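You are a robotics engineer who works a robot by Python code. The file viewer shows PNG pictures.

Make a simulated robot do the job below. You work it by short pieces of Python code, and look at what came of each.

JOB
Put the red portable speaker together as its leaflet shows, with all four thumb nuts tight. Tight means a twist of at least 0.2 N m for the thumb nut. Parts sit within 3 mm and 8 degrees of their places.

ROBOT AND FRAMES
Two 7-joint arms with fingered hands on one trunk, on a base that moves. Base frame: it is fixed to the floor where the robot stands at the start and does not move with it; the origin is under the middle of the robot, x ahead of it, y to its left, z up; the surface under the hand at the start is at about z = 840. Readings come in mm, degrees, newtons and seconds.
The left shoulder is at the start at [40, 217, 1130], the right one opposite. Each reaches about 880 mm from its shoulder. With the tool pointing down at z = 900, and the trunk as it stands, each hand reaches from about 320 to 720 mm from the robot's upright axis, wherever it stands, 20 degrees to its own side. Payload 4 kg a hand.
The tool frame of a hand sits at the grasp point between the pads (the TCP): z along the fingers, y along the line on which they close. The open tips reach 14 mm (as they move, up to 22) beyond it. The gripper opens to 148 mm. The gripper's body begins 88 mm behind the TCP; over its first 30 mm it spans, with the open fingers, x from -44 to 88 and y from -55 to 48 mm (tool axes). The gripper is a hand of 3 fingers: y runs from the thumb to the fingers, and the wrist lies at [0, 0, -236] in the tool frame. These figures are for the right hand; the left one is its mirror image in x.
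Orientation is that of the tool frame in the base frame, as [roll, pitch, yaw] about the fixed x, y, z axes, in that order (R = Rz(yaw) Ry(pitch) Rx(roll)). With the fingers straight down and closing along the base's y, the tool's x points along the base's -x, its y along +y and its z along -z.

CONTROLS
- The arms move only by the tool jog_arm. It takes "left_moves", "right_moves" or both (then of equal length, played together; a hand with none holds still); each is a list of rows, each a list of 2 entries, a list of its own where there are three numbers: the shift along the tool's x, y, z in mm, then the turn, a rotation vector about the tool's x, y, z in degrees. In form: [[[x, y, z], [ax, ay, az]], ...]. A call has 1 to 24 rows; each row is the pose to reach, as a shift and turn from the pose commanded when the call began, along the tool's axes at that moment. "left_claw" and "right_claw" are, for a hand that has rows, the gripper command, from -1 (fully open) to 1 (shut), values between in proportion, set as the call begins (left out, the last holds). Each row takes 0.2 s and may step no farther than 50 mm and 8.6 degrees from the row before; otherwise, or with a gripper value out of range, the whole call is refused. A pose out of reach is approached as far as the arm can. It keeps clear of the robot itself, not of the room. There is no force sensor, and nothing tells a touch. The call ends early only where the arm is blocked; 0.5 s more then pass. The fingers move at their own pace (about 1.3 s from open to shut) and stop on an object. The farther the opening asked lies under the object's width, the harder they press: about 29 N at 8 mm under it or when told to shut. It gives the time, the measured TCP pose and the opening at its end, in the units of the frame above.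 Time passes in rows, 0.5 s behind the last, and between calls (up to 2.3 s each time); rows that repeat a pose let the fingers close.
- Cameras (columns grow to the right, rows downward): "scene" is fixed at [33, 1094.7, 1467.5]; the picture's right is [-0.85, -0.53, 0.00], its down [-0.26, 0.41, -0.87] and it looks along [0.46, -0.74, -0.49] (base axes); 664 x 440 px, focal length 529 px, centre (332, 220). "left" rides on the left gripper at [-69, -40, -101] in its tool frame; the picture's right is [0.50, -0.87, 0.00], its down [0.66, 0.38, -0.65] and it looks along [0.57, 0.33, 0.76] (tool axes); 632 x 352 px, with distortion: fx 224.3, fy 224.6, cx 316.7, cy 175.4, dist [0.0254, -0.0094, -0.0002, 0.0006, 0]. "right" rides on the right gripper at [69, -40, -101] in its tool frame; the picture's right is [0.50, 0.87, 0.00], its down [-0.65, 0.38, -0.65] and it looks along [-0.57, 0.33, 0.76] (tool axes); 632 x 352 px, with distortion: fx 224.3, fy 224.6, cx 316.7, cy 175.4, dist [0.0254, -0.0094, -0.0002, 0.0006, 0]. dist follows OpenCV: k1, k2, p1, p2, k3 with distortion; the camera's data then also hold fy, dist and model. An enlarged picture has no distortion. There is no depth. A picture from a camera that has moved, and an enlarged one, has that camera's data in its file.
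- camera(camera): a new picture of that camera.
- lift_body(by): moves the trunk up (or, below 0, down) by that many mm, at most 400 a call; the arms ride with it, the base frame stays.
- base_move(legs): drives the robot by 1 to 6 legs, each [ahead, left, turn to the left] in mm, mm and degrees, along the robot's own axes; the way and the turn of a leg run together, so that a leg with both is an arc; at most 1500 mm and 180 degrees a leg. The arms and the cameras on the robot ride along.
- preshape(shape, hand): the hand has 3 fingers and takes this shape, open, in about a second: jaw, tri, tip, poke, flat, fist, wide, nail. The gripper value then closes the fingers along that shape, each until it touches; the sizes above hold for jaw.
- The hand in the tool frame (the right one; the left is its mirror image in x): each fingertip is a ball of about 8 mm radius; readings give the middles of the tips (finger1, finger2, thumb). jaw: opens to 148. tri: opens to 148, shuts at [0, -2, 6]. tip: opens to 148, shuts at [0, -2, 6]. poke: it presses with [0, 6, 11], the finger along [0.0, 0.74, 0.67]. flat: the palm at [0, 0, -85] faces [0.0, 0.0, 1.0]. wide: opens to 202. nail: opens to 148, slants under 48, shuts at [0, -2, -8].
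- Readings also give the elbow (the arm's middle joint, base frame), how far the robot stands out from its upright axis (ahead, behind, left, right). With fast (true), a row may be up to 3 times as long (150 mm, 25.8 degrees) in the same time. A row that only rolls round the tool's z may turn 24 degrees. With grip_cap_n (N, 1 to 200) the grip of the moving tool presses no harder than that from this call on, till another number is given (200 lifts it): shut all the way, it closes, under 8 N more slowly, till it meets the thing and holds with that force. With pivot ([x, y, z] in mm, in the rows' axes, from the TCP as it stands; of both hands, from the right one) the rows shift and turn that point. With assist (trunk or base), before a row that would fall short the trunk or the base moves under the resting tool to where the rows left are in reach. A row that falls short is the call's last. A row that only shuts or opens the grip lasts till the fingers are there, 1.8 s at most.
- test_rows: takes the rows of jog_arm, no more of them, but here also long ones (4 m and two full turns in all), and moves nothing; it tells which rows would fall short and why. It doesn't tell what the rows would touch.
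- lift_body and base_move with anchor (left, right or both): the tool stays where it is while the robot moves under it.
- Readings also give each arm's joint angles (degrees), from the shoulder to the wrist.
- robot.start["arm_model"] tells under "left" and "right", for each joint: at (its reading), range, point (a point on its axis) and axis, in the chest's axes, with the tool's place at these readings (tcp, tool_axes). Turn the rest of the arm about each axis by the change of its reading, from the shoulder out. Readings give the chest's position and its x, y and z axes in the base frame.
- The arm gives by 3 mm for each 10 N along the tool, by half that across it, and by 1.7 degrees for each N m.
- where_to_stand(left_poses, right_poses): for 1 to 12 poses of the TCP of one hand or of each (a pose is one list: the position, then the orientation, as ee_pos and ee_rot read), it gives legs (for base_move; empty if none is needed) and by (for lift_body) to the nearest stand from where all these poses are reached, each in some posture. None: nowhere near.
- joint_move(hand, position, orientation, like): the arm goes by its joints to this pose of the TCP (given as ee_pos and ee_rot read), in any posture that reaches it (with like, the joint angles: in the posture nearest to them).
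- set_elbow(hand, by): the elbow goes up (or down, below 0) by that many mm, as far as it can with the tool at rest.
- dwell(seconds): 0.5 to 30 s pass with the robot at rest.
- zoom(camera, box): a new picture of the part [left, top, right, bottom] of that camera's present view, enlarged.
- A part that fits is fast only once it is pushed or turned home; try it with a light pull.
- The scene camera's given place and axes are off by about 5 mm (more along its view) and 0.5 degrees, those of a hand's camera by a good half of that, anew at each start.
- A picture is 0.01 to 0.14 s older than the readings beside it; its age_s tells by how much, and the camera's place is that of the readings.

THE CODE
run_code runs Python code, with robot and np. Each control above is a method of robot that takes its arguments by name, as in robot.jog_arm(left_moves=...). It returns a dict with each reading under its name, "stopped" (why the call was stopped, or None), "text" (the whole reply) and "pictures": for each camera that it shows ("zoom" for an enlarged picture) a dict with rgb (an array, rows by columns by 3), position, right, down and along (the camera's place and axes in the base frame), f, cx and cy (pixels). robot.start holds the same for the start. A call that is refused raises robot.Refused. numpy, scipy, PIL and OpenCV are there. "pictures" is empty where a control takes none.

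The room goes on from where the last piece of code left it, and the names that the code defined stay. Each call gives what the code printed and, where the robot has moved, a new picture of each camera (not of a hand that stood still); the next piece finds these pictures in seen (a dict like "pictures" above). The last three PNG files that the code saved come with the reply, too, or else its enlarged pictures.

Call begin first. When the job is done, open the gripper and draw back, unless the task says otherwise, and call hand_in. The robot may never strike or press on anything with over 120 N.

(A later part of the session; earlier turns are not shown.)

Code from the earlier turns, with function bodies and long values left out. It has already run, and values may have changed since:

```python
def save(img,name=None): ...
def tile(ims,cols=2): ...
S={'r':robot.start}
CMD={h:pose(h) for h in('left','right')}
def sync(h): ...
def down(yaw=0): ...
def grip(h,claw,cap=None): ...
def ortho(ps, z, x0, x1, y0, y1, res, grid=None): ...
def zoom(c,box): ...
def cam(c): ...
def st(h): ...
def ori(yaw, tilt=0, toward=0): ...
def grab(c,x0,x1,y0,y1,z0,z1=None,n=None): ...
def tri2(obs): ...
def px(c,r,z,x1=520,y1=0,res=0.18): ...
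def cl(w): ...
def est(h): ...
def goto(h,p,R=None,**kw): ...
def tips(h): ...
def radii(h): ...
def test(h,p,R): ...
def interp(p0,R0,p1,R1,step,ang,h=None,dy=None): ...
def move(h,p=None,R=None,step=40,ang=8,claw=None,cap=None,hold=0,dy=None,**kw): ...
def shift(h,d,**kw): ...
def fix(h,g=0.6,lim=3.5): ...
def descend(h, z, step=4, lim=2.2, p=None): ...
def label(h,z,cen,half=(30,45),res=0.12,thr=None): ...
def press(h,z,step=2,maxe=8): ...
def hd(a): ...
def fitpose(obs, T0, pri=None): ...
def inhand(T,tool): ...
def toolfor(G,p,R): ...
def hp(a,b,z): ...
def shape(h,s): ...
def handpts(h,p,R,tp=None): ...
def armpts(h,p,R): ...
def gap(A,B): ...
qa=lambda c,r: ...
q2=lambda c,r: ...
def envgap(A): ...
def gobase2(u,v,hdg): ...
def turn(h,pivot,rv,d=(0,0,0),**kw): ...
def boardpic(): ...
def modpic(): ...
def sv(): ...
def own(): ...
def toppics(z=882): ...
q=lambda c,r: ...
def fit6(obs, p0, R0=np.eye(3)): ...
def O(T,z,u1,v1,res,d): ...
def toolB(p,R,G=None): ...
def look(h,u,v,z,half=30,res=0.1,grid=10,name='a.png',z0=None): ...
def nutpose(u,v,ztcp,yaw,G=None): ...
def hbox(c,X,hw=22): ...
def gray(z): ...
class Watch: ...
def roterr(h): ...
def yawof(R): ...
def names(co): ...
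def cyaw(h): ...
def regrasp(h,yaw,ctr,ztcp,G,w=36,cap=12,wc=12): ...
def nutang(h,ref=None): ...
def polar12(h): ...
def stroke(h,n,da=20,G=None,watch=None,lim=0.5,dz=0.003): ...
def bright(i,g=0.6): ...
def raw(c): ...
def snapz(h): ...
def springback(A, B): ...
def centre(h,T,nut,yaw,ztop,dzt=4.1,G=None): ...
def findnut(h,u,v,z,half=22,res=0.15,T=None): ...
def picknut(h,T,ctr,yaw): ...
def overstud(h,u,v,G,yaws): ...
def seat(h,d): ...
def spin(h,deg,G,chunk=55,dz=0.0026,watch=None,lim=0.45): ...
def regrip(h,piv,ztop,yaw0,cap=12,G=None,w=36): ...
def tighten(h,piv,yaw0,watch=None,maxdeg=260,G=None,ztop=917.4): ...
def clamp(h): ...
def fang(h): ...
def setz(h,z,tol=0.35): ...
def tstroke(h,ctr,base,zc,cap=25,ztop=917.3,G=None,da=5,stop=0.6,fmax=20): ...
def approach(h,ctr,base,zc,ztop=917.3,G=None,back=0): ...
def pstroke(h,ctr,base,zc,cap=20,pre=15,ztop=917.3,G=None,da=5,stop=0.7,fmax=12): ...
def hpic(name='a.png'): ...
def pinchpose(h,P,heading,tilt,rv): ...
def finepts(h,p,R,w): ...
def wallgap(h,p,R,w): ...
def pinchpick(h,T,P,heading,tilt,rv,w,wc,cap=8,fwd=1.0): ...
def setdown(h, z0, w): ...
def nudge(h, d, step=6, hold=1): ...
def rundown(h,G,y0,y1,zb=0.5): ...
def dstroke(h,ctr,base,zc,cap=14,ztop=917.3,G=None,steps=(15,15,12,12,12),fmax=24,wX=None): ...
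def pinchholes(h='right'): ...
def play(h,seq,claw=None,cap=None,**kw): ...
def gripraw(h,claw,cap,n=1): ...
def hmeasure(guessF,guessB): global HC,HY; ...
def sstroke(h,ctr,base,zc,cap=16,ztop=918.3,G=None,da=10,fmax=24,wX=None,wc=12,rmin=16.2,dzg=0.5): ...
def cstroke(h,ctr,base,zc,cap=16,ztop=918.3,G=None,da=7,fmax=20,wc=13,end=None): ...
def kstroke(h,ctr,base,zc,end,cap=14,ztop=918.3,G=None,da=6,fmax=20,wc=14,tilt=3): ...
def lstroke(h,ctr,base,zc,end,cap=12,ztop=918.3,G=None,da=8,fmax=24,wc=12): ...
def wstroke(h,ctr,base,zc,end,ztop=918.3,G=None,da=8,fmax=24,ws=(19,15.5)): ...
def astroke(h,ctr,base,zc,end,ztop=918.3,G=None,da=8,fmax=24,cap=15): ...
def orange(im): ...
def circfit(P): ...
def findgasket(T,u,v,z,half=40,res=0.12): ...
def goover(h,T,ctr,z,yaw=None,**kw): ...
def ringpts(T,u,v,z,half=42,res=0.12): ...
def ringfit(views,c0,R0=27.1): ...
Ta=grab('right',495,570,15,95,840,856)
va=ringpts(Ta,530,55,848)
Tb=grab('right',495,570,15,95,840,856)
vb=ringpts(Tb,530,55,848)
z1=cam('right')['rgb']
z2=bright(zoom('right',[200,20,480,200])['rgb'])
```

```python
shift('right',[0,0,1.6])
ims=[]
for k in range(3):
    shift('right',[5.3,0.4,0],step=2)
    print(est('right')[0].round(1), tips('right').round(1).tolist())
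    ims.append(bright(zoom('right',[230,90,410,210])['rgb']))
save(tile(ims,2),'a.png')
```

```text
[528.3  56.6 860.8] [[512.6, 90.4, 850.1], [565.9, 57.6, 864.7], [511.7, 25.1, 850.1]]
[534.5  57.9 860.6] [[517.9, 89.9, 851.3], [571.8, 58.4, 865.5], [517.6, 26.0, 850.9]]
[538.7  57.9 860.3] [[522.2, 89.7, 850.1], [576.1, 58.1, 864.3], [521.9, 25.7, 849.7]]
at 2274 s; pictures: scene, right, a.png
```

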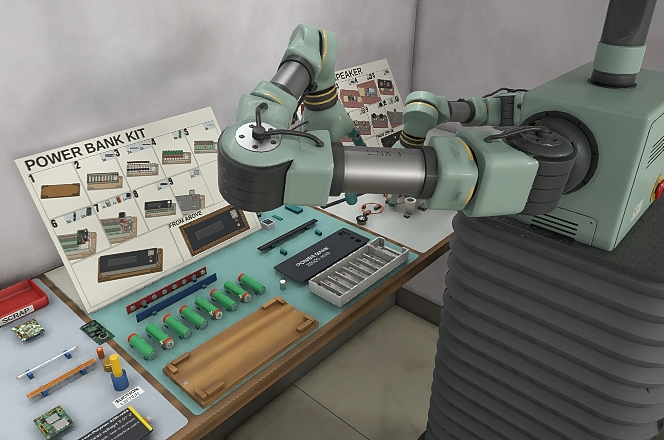

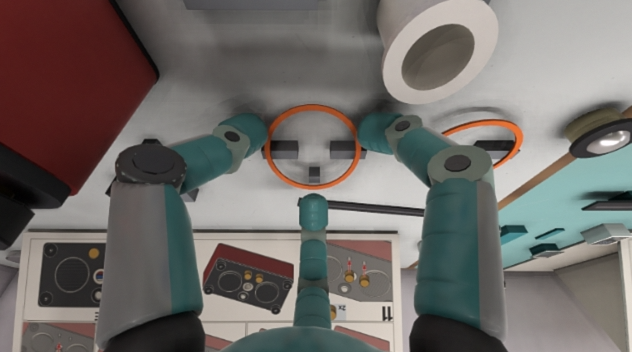

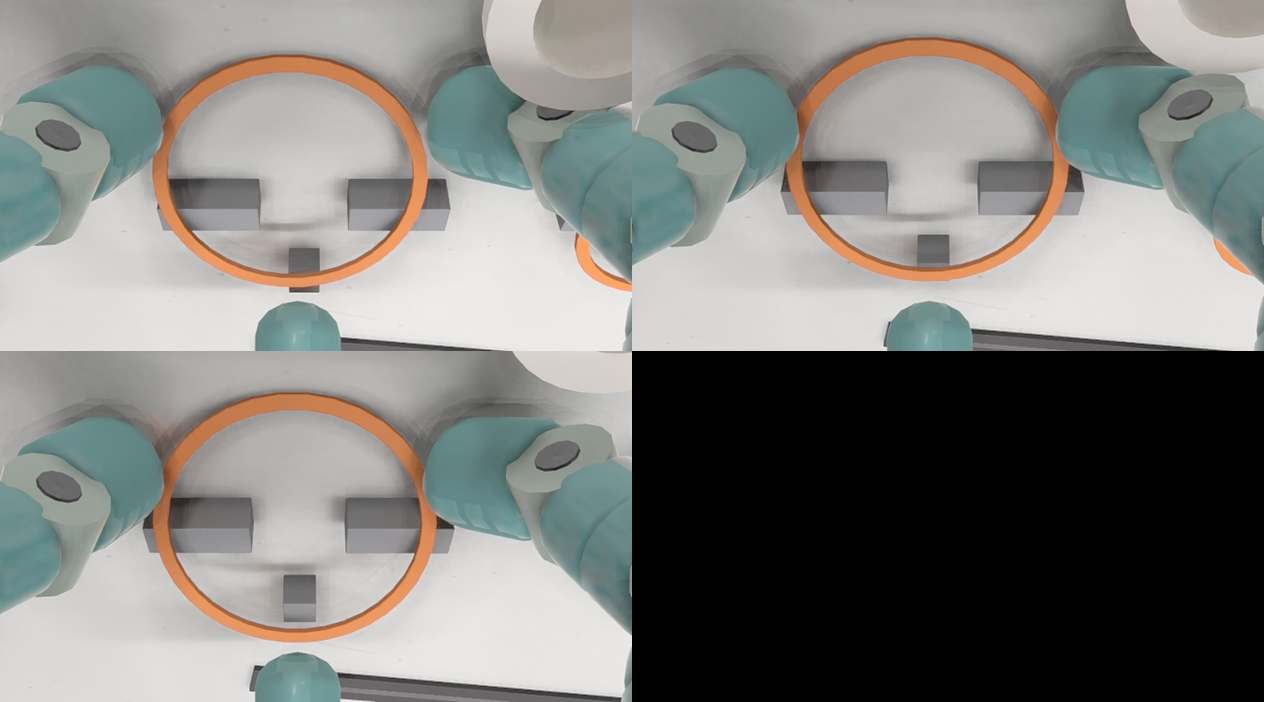

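```python
ims=[]
shift('right',[3.5,0.3,0],step=2)
print(est('right')[0].round(1), tips('right').round(1).tolist())
ims.append(bright(zoom('right',[230,90,410,210])['rgb']))
shift('right',[-5,0,0.5],step=3,hold=1)
ims.append(bright(zoom('right',[230,90,410,210])['rgb']))
Ta=grab('right',505,575,20,95,840,856); va=ringpts(Ta,538,58,848)
grip('right',cl(68))
shift('right',[0,0,28],step=10,hold=1)
Tb=grab('right',505,575,20,95,840,856); vb=ringpts(Tb,538,58,848)
print(ringfit([va[:2],vb[:2]],[538,58,848.5]))
save(tile(ims,2),'b.png')
save(ortho(Tb,848,490,590,7,107,0.14,grid=10),'a.png')
```

```text
[541.6  57.4 860.3] [[525.4, 90.4, 851.6], [579.3, 58.9, 865.7], [525.1, 26.5, 851.1]]
(array([539.65,  58.48, 849.43]), array([0. , 0.2]), np.float64(0.85))
at 2278 s; pictures: scene, right, b.png, a.png
```

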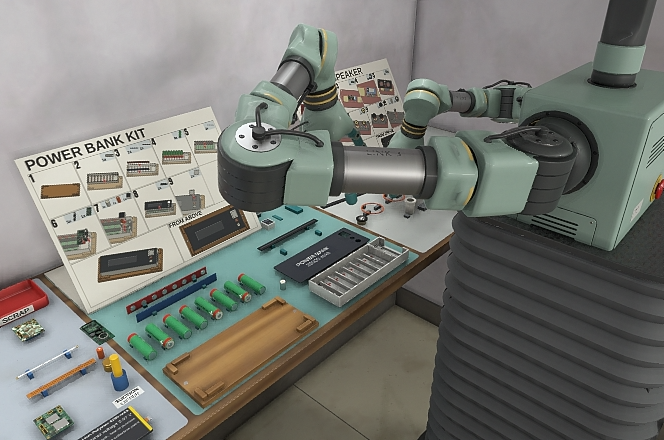

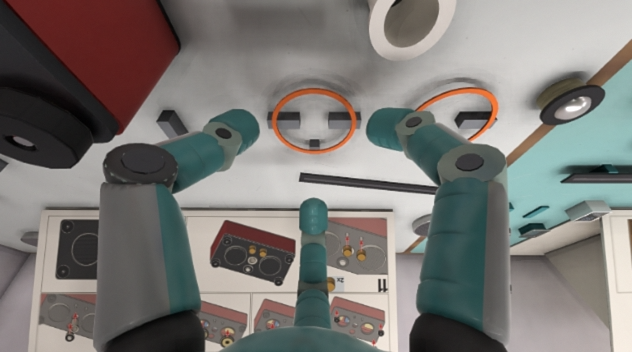

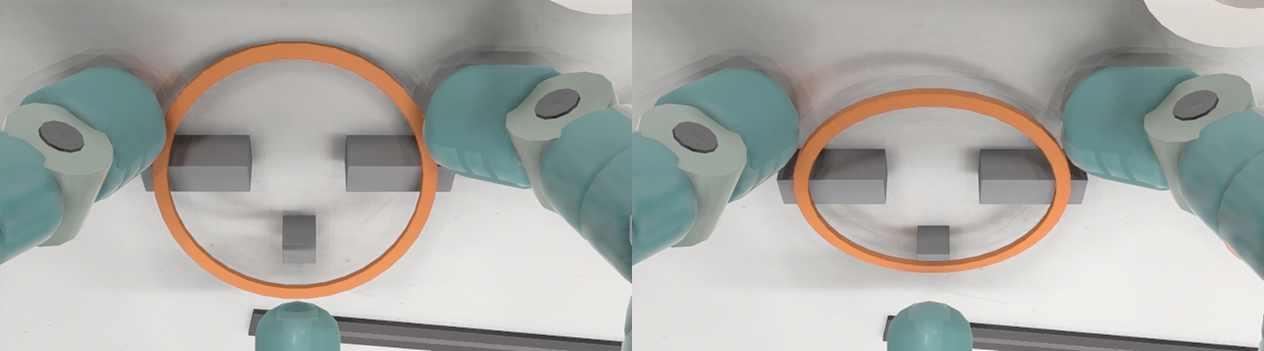

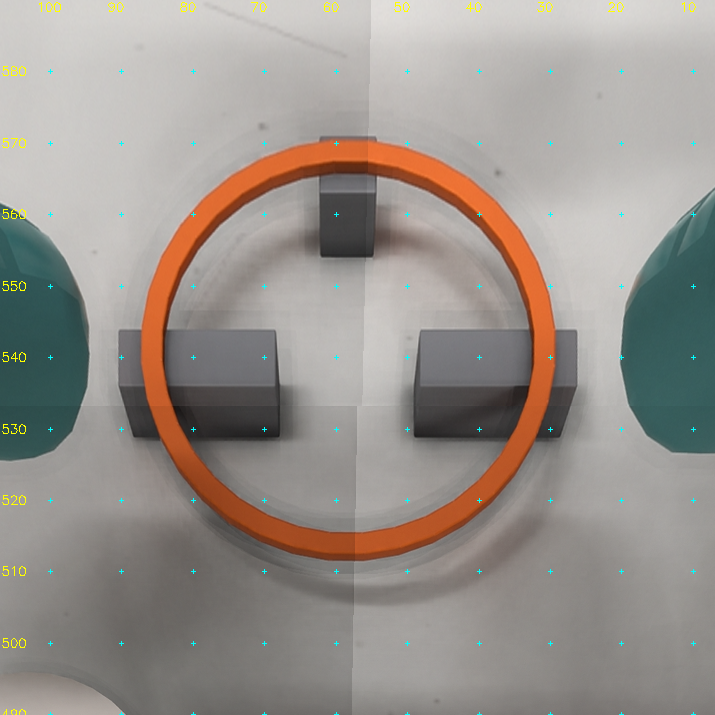

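```python
move('right',[539.7,58.5,900],down(30),step=15,hold=1,claw=cl(66),cap=4)
move('right',[539.7,58.5,875],step=15,hold=1)
Tb=grab('right',505,575,20,95,840,856); g=findgasket(Tb,539.7,58.5,849.2); print(g[:4], Tb[0]['tool'][0])
goover('right',Tb,g[0],862,step=8,hold=1)
descend('right',853.8,step=2,lim=2.5)
print(est('right')[0].round(1), tips('right').round(1).tolist(), radii('right'))
save(bright(zoom('right',[210,80,430,240])['rgb']),'a.png')
```

```text
(array([539.82,  58.58]), np.float64(57.97), np.float64(50.67), 120) [538.82  57.96 876.41]
descended [(858.9, 0.6), (857.2, 0.9), (855.5, 0.0), (853.8, 1.5)]
[540.   58.5 854.9] [[498.8, 59.1, 848.1], [560.2, 94.7, 848.2], [560.3, 23.5, 849.0]] [41.  41.2 40.9]
at 2284 s; pictures: scene, right, a.png
```

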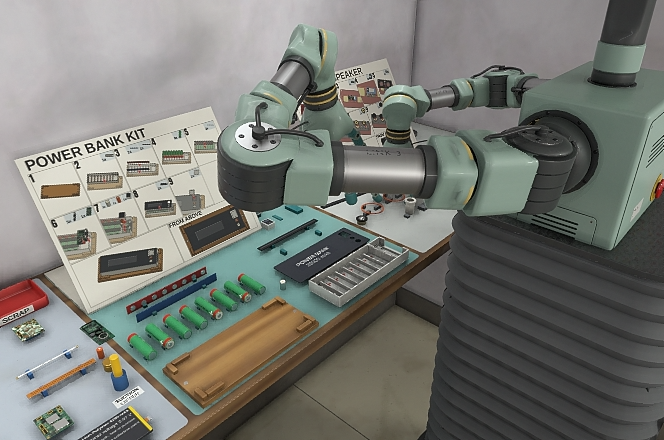

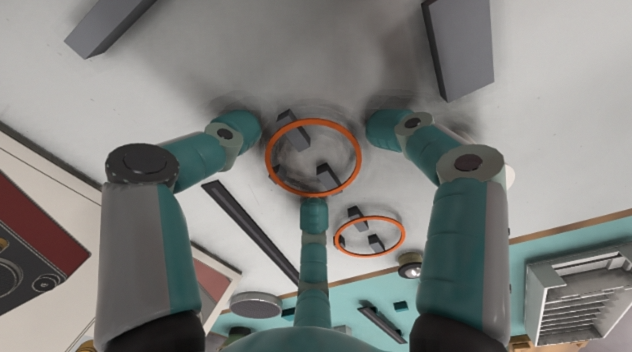

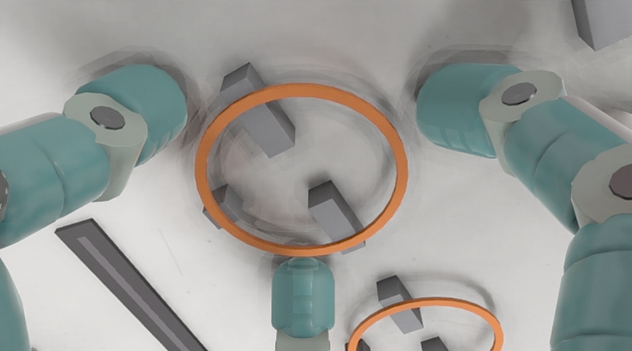

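```python
shift('right',[0,0,0.5])
grip('right',cl(52),cap=2.5); move('right',hold=3)
print(est('right')[0].round(1), tips('right').round(1).tolist(), radii('right'),S['r']['right_opening'] if 'right_opening' in S['r'] else '')
z1=bright(zoom('right',[210,80,430,240])['rgb'])
shift('right',[0,0,10],step=3,hold=1)
print(est('right')[0].round(1), tips('right').round(1).tolist(), radii('right'))
z2=bright(zoom('right',[210,80,430,240])['rgb'])
save(tile([z1,z2],1),'a.png')
```

```text
[540.1  58.5 854.5] [[505.6, 59.1, 849.5], [557.8, 88.8, 849.5], [556.3, 30.2, 849.5]] [34.3 34.8 33.2] 54.7
[540.1  58.5 864.4] [[505.4, 58.6, 859.6], [557.6, 88.3, 859.6], [556.1, 29.7, 859.6]] [34.3 34.8 33.2]
at 2287 s; pictures: scene, right, a.png
```

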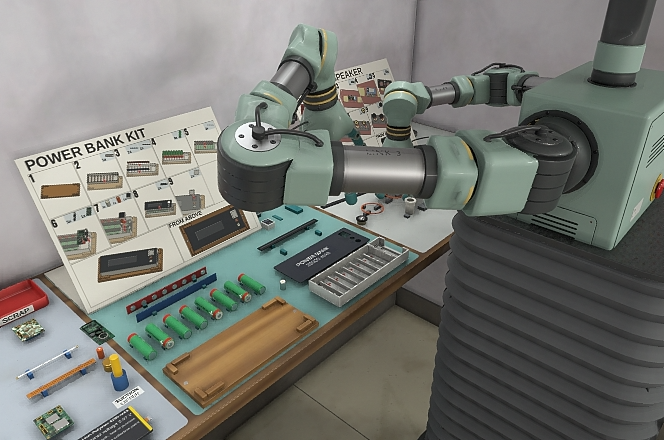

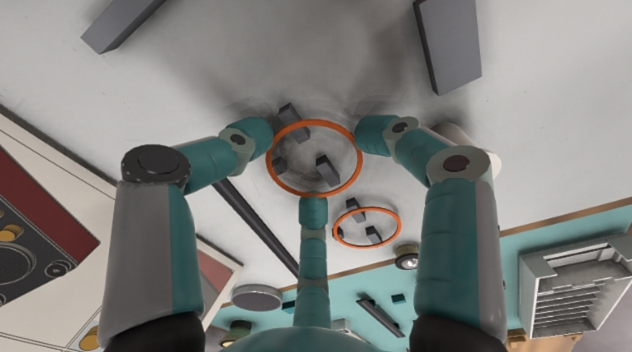

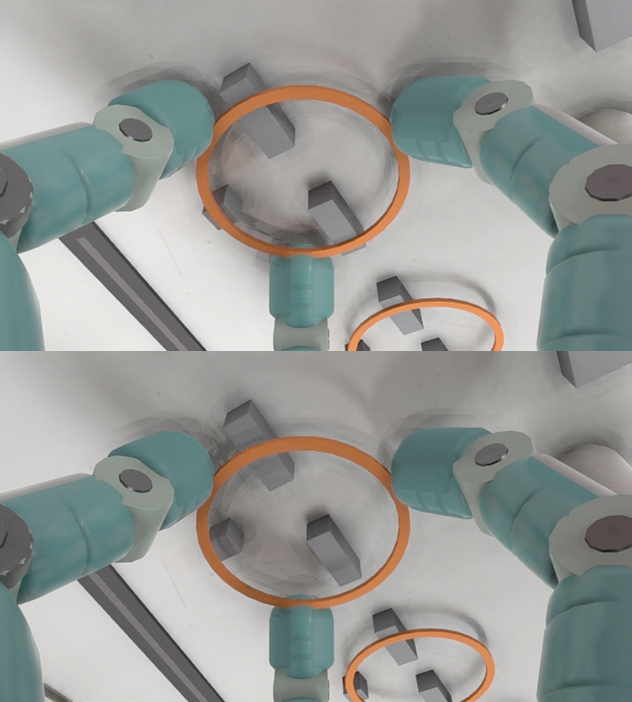

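```python
move('right',[535,55,965],step=20)
c=hp(-1,-57.5,0)
move('right',[c[0],c[1],965],down(1.4),step=25,hold=1)
st('right'); print(radii('right'))
T1=grab('right',c[0]-42,c[0]+42,c[1]-42,c[1]+42,902,910)
save(bright(ortho(T1,908.5,c[0]-50,c[0]+50,c[1]-50,c[1]+50,0.12,grid=10)),'a.png')
```

```text
right pos [ 437.77 -187.84  965.6 ] yaw 1.4 err [-2.24 -3.55  0.6 ] [-0.   0.1 -0. ] open 54.1 j [87.3, 71.4, -81.3, 117.4, -127.7, 117.9, 94.6] elb [ 223. -361. 1170.]
[34.6 33.7 33.2]
at 2293 s; pictures: scene, right, a.png
```

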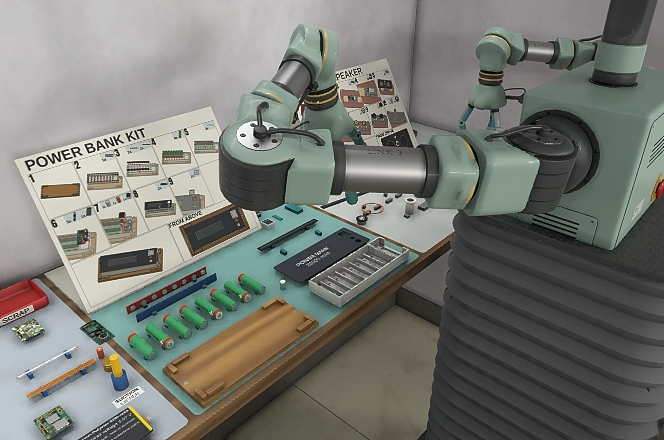

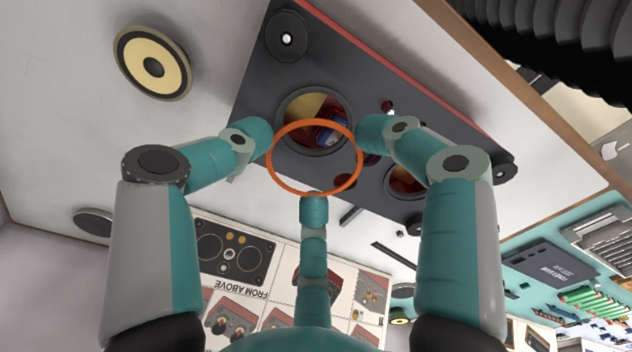

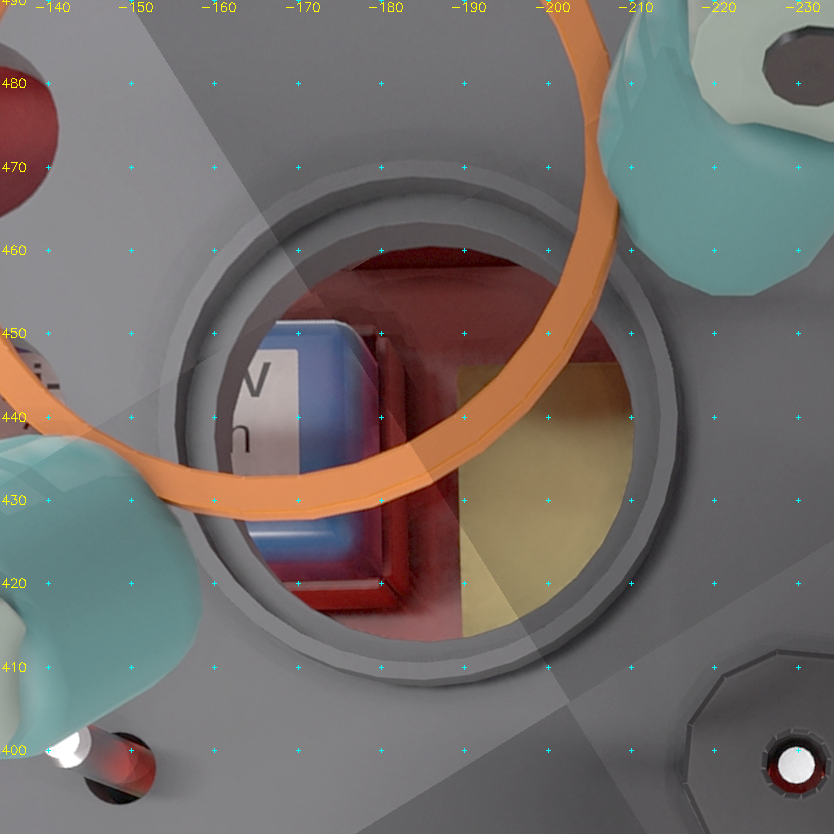

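```python
def heldring(h,dz=5.3):
    p=est(h)[0]; T=grab(h,p[0]-32,p[0]+32,p[1]-32,p[1]+32,p[2]-dz-1,p[2]-dz+1); p=T[0]['tool'][0]
    v=ringpts(T,p[0],p[1],p[2]-dz)
    c,r,_=circfit(v[1][:,:2]); return c-p[:2],r,T
d,r,_=heldring('right'); print(d,r)
goover('right',T1,np.array([439.8,-184.4])-d,940,step=10,hold=1); sync('right')
move('right',hold=1)
T2=grab('right',400,480,-225,-145,902,910); p=T2[0]['tool'][0]; print(p)
save(bright(ortho(T2,908.5,390,490,-234,-134,0.12,grid=10)),'a.png')
```

```text
[-1.44  0.37] 27.037000788142432
[ 442.52 -182.79  939.02]
at 2294 s; pictures: scene, right, a.png
```

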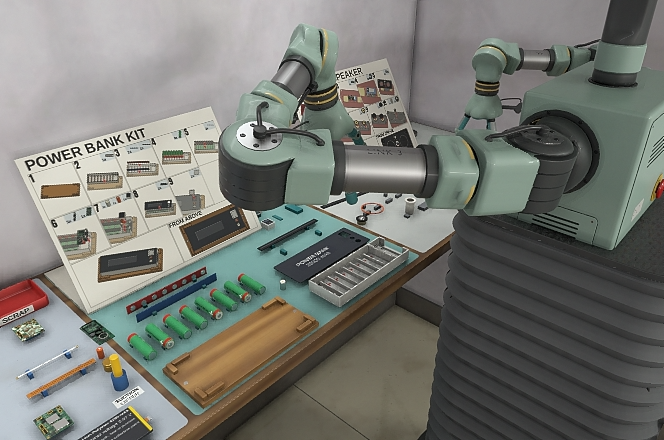

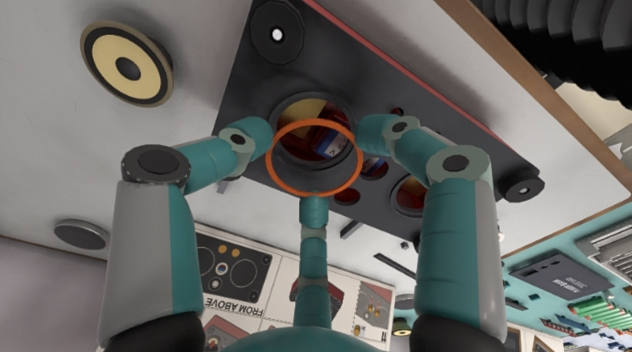

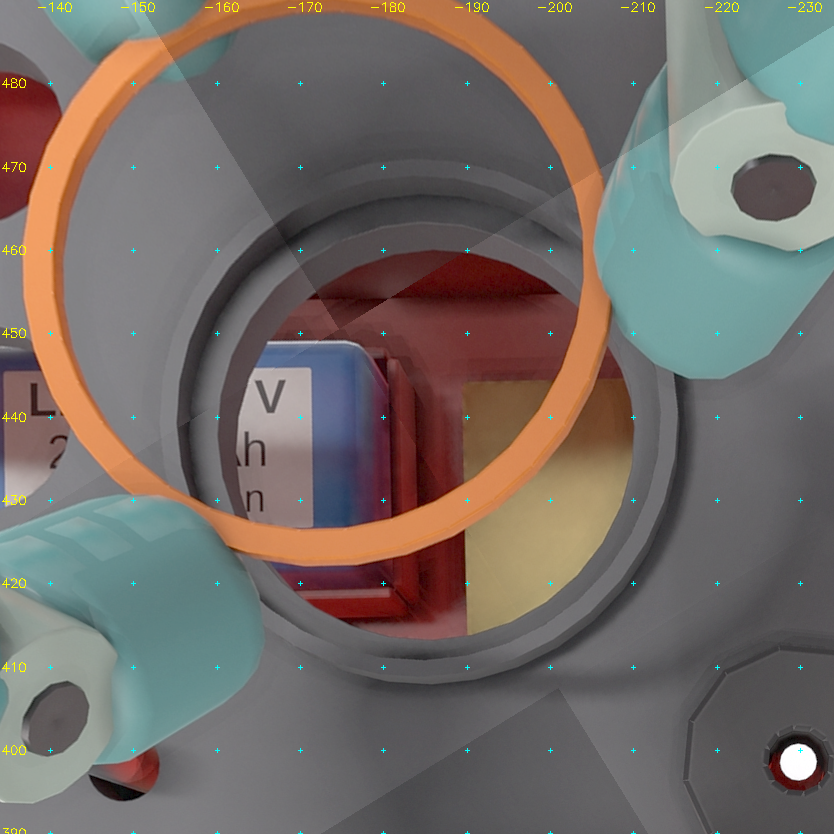

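```python
def servo(h,xy,z=None,tol=0.3,n=4):
    for i in range(n):
        p=est(h)[0]; e=np.r_[xy[0]-p[0],xy[1]-p[1],0 if z is None else z-p[2]]
        if np.abs(e).max()<tol: break
        shift(h,e*(0.8 if np.abs(e).max()<2 else 1),step=8)
    return est(h)[0].round(2)
tg=np.array([439.8,-184.4])-d
print(servo('right',tg,930))
descend('right',CMD['right'][0][2]-7,step=2,lim=2.5)
print(servo('right',tg), tips('right').round(1).tolist(), radii('right'))
T2=grab('right',400,480,-225,-145,902,920); p=T2[0]['tool'][0]; print(p)
v=ringpts(T2,p[0],p[1],p[2]-5.3); print(circfit(v[1][:,:2])[:2])
save(bright(ortho(T2,908.5,390,490,-234,-134,0.12,grid=10)),'a.png')
```

```text
[ 440.88 -186.16  929.44]
descended [(927.4, -0.0), (925.6, 0.5), (923.9, 0.5), (922.1, 1.9)]
[ 441.2  -185.04  923.46] [[412.0, -169.7, 916.9], [469.0, -166.9, 918.0], [442.4, -218.5, 917.0]] [33.3 33.2 33.2]
[ 441.2  -185.04  923.46]
(array([ 436.72, -186.43]), np.float64(17.870798596128324))
at 2300 s; pictures: scene, right, a.png
```

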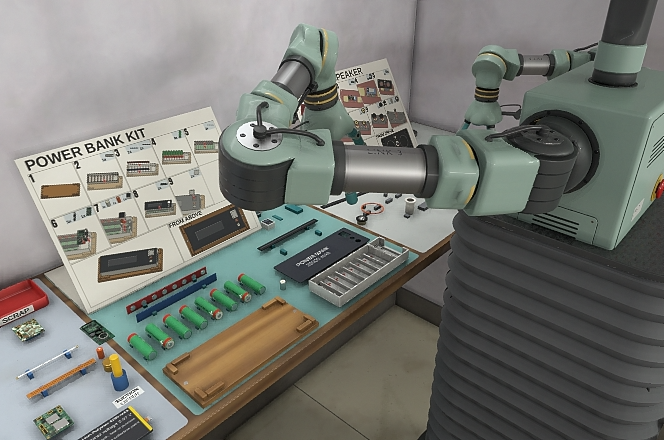

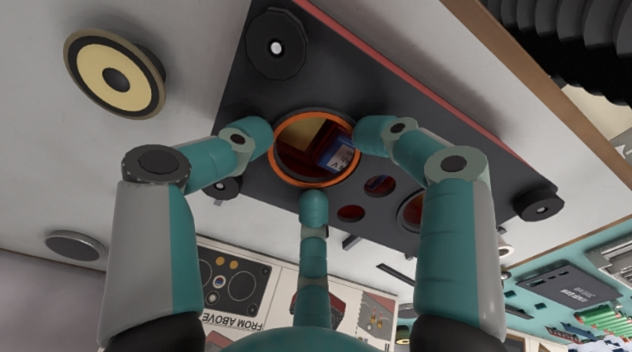

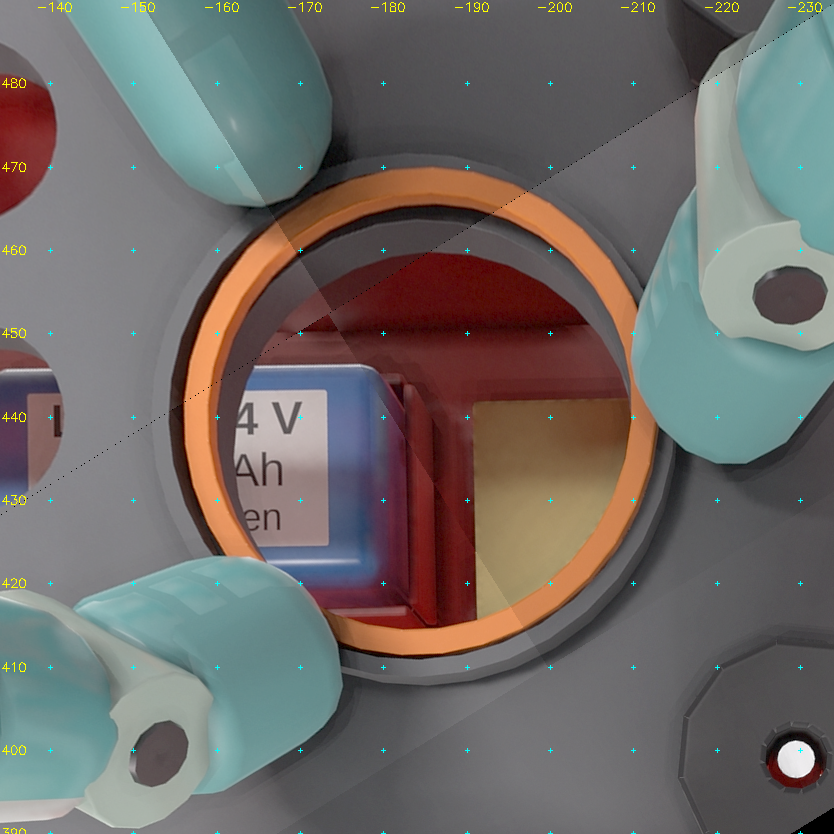

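```python
shift('right',[0,0,4],step=4); grip('right',cl(62),cap=4)
shift('right',[0,0,25],step=10,hold=1)
T3=grab('right',400,480,-225,-145,902,912)
save(bright(ortho(T3,908.5,400,480,-224,-144,0.1,grid=10)),'a.png')
```

```text
at 2302 s; pictures: scene, right, a.png
```

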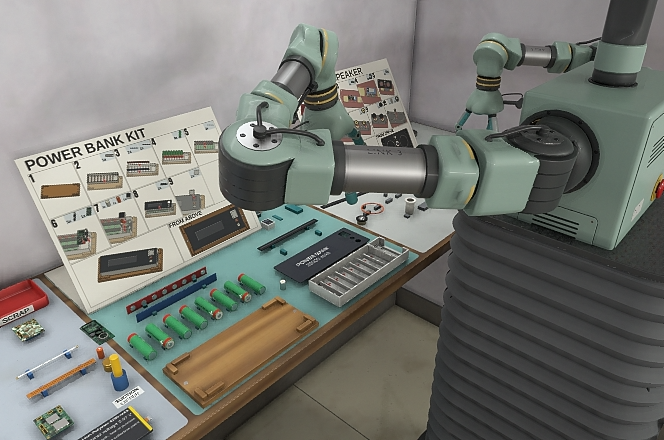

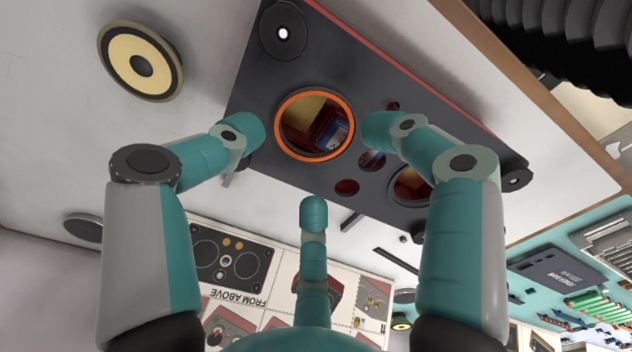

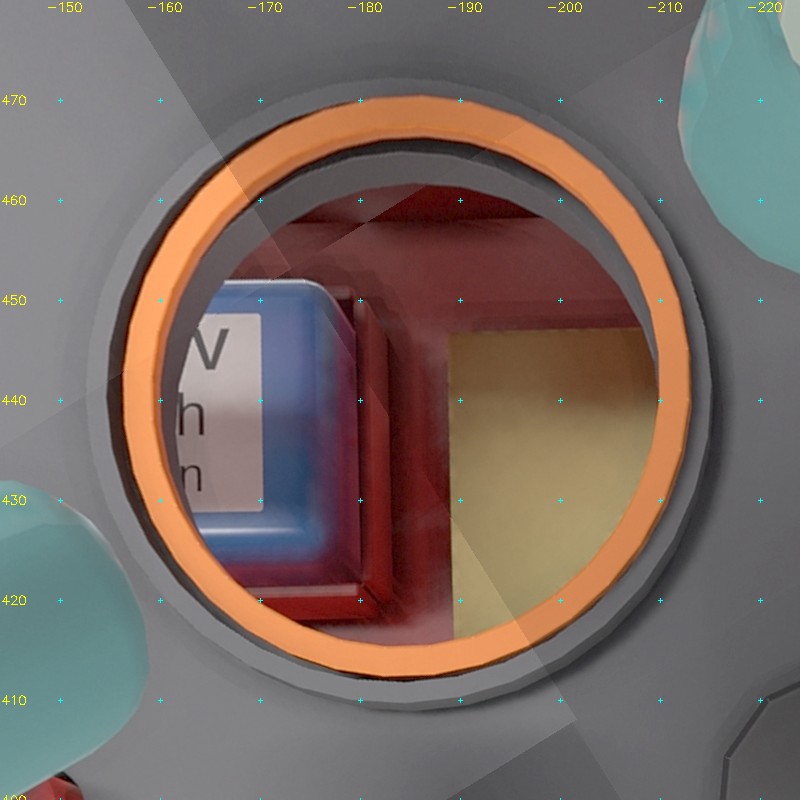

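```python
grip('right',cl(1),cap=5); move('right',hold=2)
print(radii('right'))
print(servo('right',[440.0,-184.0],924))
ims=[]
ok=descend('right',CMD['right'][0][2]-8,step=2,lim=2.6)
ims.append(bright(zoom('right',[235,95,395,205])['rgb'])); print(est('right')[0].round(1),radii('right'))
if ok:
    ok=descend('right',CMD['right'][0][2]-6,step=1.5,lim=2.6)
    ims.append(bright(zoom('right',[235,95,395,205])['rgb'])); print(est('right')[0].round(1),radii('right'))
save(tile(ims,1),'a.png')
```

```text
[6.2 7.6 6.2]
[ 440.18 -183.88  924.6 ]
descended [(921.5, -1.2), (919.5, -0.0), (917.5, -0.7), (915.5, 0.7)]
[ 439.5 -183.8  917.3] [6.2 7.6 6.2]
descended [(914.0, -0.9), (912.5, -0.8), (911.0, -0.6), (909.5, -1.3)]
[ 439.3 -184.8  910.1] [6.2 7.6 6.2]
at 2314 s; pictures: scene, right, a.png
```

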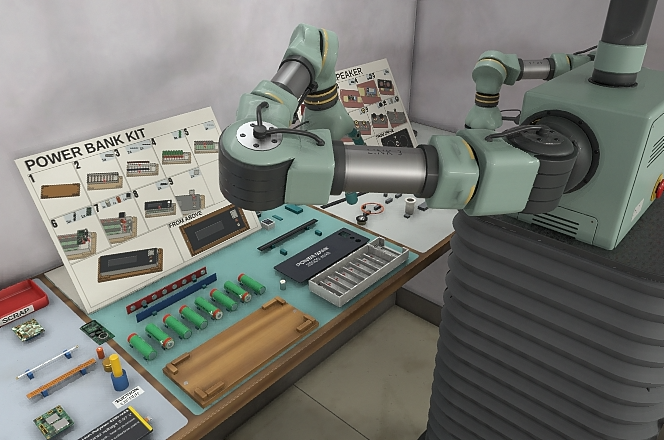

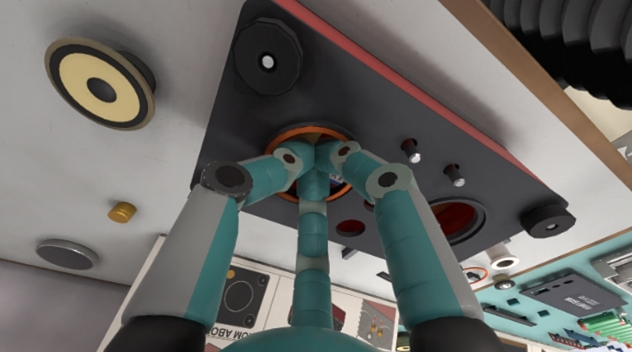

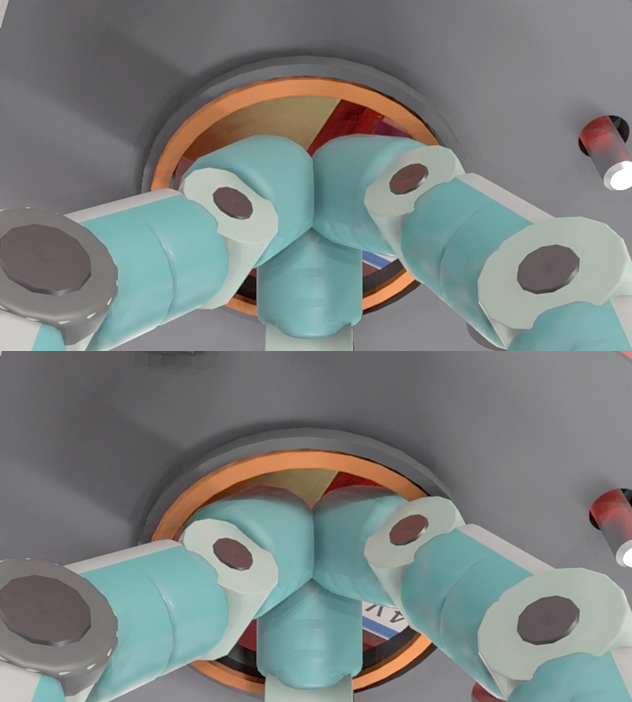

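```python
servo('right',[440.0,-184.0])
ok=descend('right',CMD['right'][0][2]-9,step=1.5,lim=2.0)
print(est('right')[0].round(1),radii('right'))
z1=bright(zoom('right',[235,95,395,205])['rgb'])
shift('right',[0,0,20],step=8); shift('right',[0,0,25],step=12,claw=cl(62),hold=3)
T3=grab('right',400,480,-225,-145,902,912)
save(z1,'b.png')
save(bright(ortho(T3,908.5,400,480,-224,-144,0.1,grid=10)),'a.png')
```

```text
contact [(908.0, 0.5), (906.5, 1.6), (905.0, 2.6)] [0.61 0.1  2.62] [ 0.08 -0.12  0.15]
[ 438.8 -183.2  908.4] [6.2 7.6 6.2]
at 2322 s; pictures: scene, right, b.png, a.png
```

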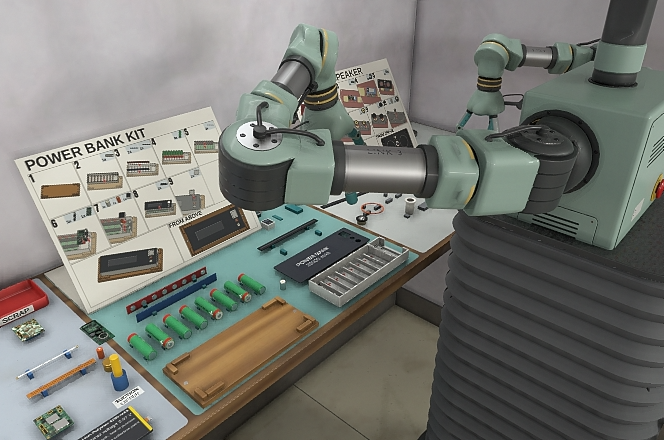

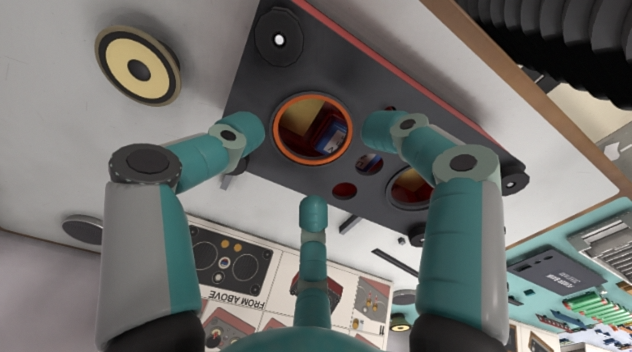

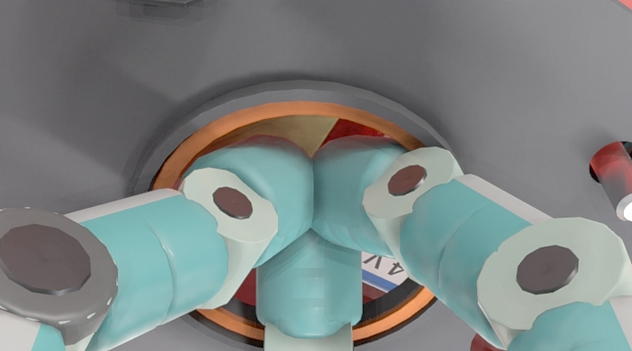

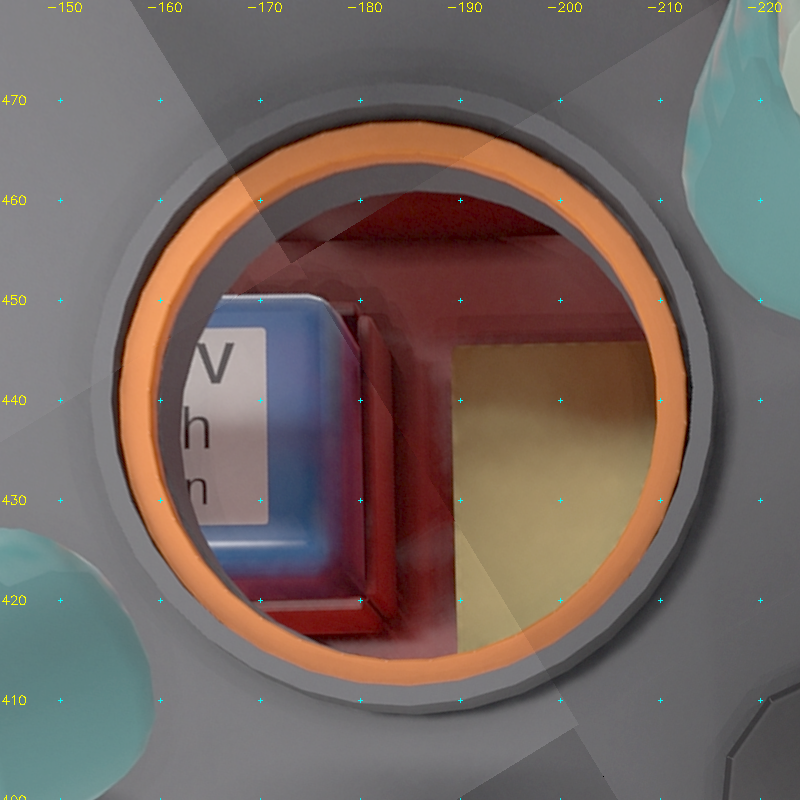

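```python
move('right',[470,-60,975],down(15),step=35)
move('right',[540,146.5,960],down(30),step=35,claw=cl(66),cap=4)
move('right',[540,146.5,885],step=20,hold=1); sync('right'); move('right',hold=1); st('right')
Tb=grab('right',505,575,110,183,840,856); g=findgasket(Tb,540,146.5,849.2); print(g[:4], Tb[0]['tool'][0])
save(ortho(Tb,848,490,590,96,196,0.14,grid=10),'a.png')
```

```text
right pos [540.97 146.56 885.7 ] yaw 29.9 err [-0.08 -0.12 -0.1 ] [-0.  0.  0.] open 66.5 j [81.3, 18.3, -87.0, 92.5, -134.3, 109.9, 98.4] elb [ 427. -113. 1126.]
(array([539.14, 148.42]), np.float64(57.79), np.float64(50.62), 120) [540.21 146.7  886.22]
at 2330 s; pictures: scene, right, a.png
```

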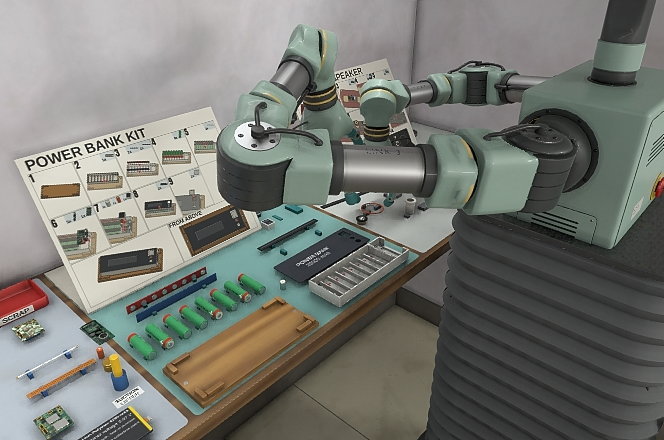

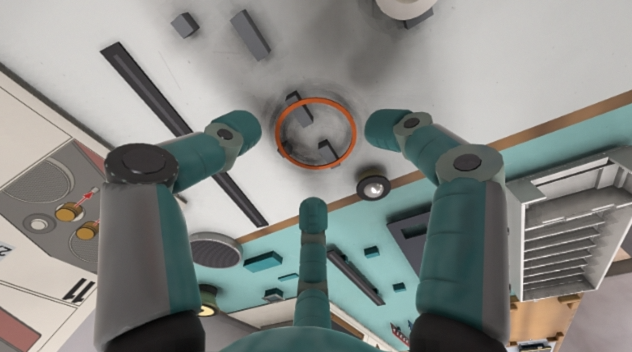

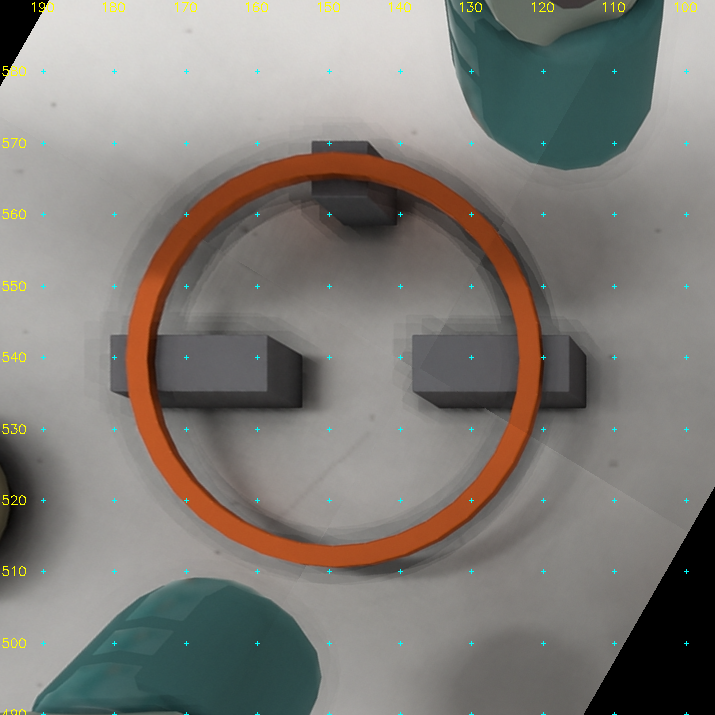

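```python
print(servo('right',g[0]+[0.3,0],863,n=3))
descend('right',CMD['right'][0][2]-(est('right')[0][2]-853.3),step=2,lim=2.5)
print(est('right')[0].round(1), tips('right').round(1).tolist(), radii('right'))
assert est('right')[0][2]<855.6
shift('right',[0,0,0.4])
grip('right',cl(52),cap=2.5); move('right',hold=3)
print(est('right')[0].round(1), tips('right').round(1).tolist(), radii('right'),S['r']['right_opening'])
z1=bright(zoom('right',[210,80,430,240])['rgb'])
shift('right',[0,0,12],step=3,hold=1)
print(est('right')[0].round(1), radii('right'))
z2=bright(zoom('right',[210,80,430,240])['rgb'])
save(tile([z1,z2],1),'a.png')
```

```text
[539.41 147.99 863.37]
descended [(860.7, -0.7), (859.1, -1.2), (857.4, -0.5), (855.7, -0.8), (854.0, 0.6), (852.4, 2.4)]
[539.4 148.4 855.7] [[497.7, 146.9, 850.4], [558.8, 183.3, 850.1], [559.5, 113.1, 849.7]] [41.1 40.3 40.9]
Traceback (most recent call last):
  File "code243", line 4, in <module>
    assert est('right')[0][2]<855.6
           ^^^^^^^^^^^^^^^^^^^^^^^^
AssertionError
at 2335 s; pictures: scene, right
```

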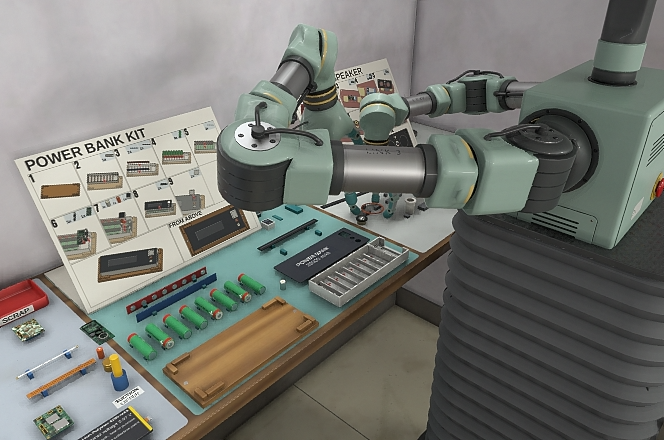

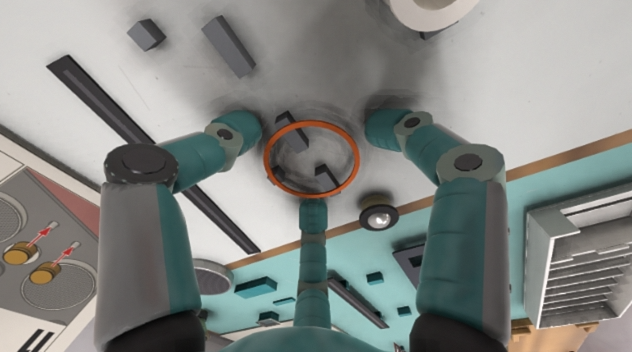

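```python
shift('right',[0,0,1.3])
print(est('right')[0].round(1))
save(bright(zoom('right',[245,110,385,210])['rgb']),'a.png')
```

```text
[539.3 148.5 855.8]
at 2336 s; pictures: scene, a.png
```

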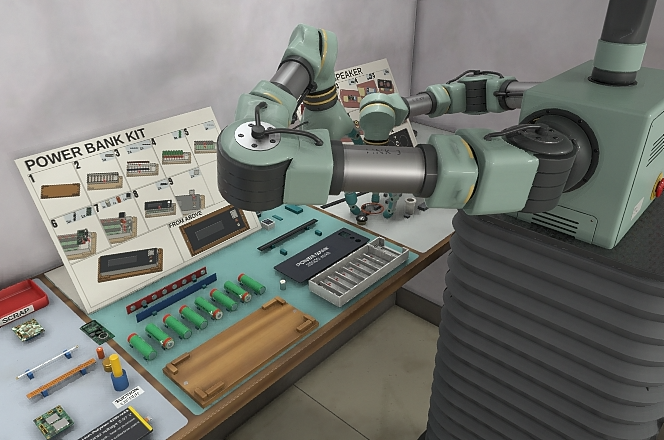

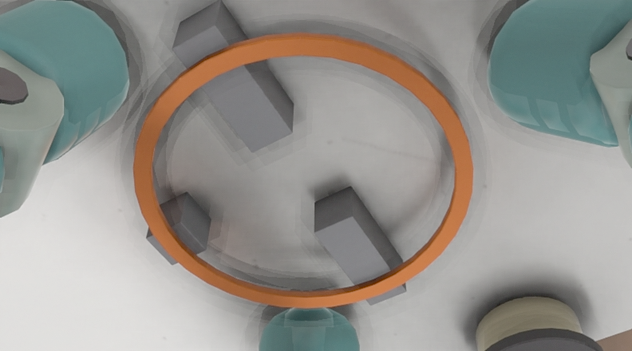

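```python
grip('right',cl(52),cap=2.5); move('right',hold=3)
print(est('right')[0].round(1), tips('right').round(1).tolist(), radii('right'),S['r']['right_opening'])
z1=bright(zoom('right',[210,80,430,240])['rgb'])
shift('right',[0,0,12],step=3,hold=1)
print(est('right')[0].round(1), radii('right'))
z2=bright(zoom('right',[210,80,430,240])['rgb'])
save(tile([z1,z2],1),'a.png')
```

```text
[538.8 148.8 854.6] [[503.9, 148.7, 849.0], [556.2, 178.9, 849.5], [555.4, 119.0, 851.1]] [35.1 34.6 34. ] 55.4
[538.7 148.7 866.2] [35.1 34.6 34. ]
at 2339 s; pictures: scene, right, a.png
```

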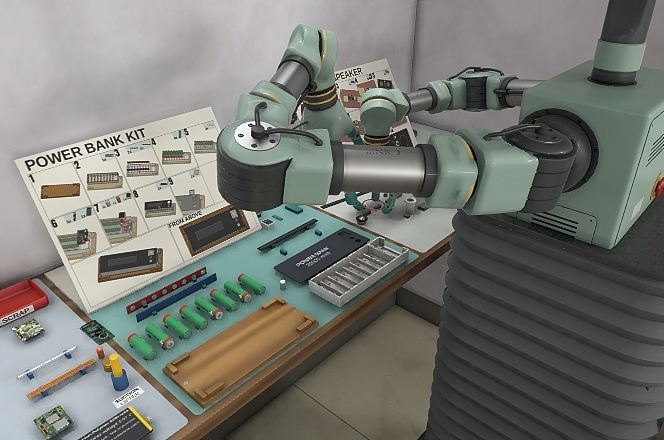

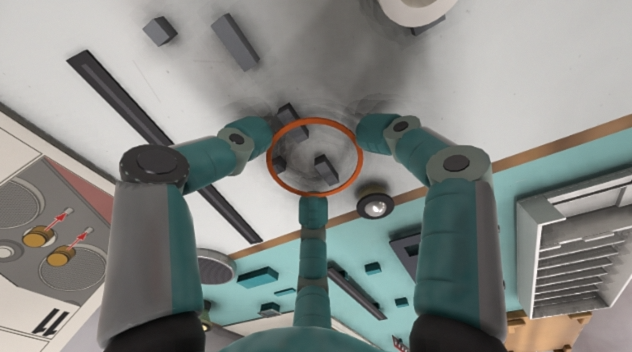

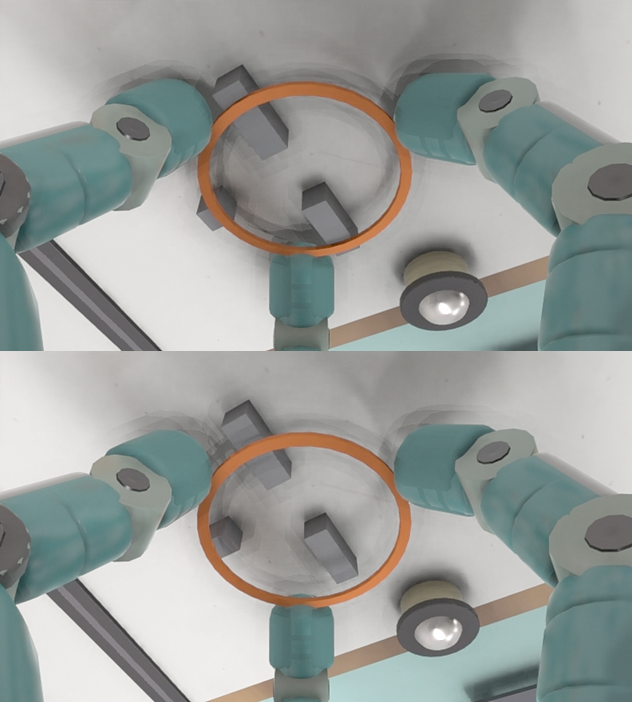

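```python
move('right',[535,140,965],step=20)
move('right',[438,-70.3,962],down(61.4),step=25,hold=1); sync('right')
print(servo('right',[438.5,-70.5],945,n=2)); st('right')
d,r,_=heldring('right'); print(d,r)
T1=grab('right',395,480,-112,-28,902,910); print(T1[0]['tool'][0])
save(bright(ortho(T1,908.5,390,490,-120,-20,0.12,grid=10)),'a.png')
```

```text
[438.41 -70.2  944.95]
right pos [439.43 -70.57 945.3 ] yaw 61.6 err [ 0.01 -0.64  0.49] [ 0. -0. -0.] open 55.2 j [91.3, 56.7, -90.7, 124.6, -124.8, 109.5, 60.9] elb [ 305. -315. 1180.]
[-1.19 -1.11] 27.068415995023237
[438.41 -70.2  944.95]
at 2345 s; pictures: scene, right, a.png
```

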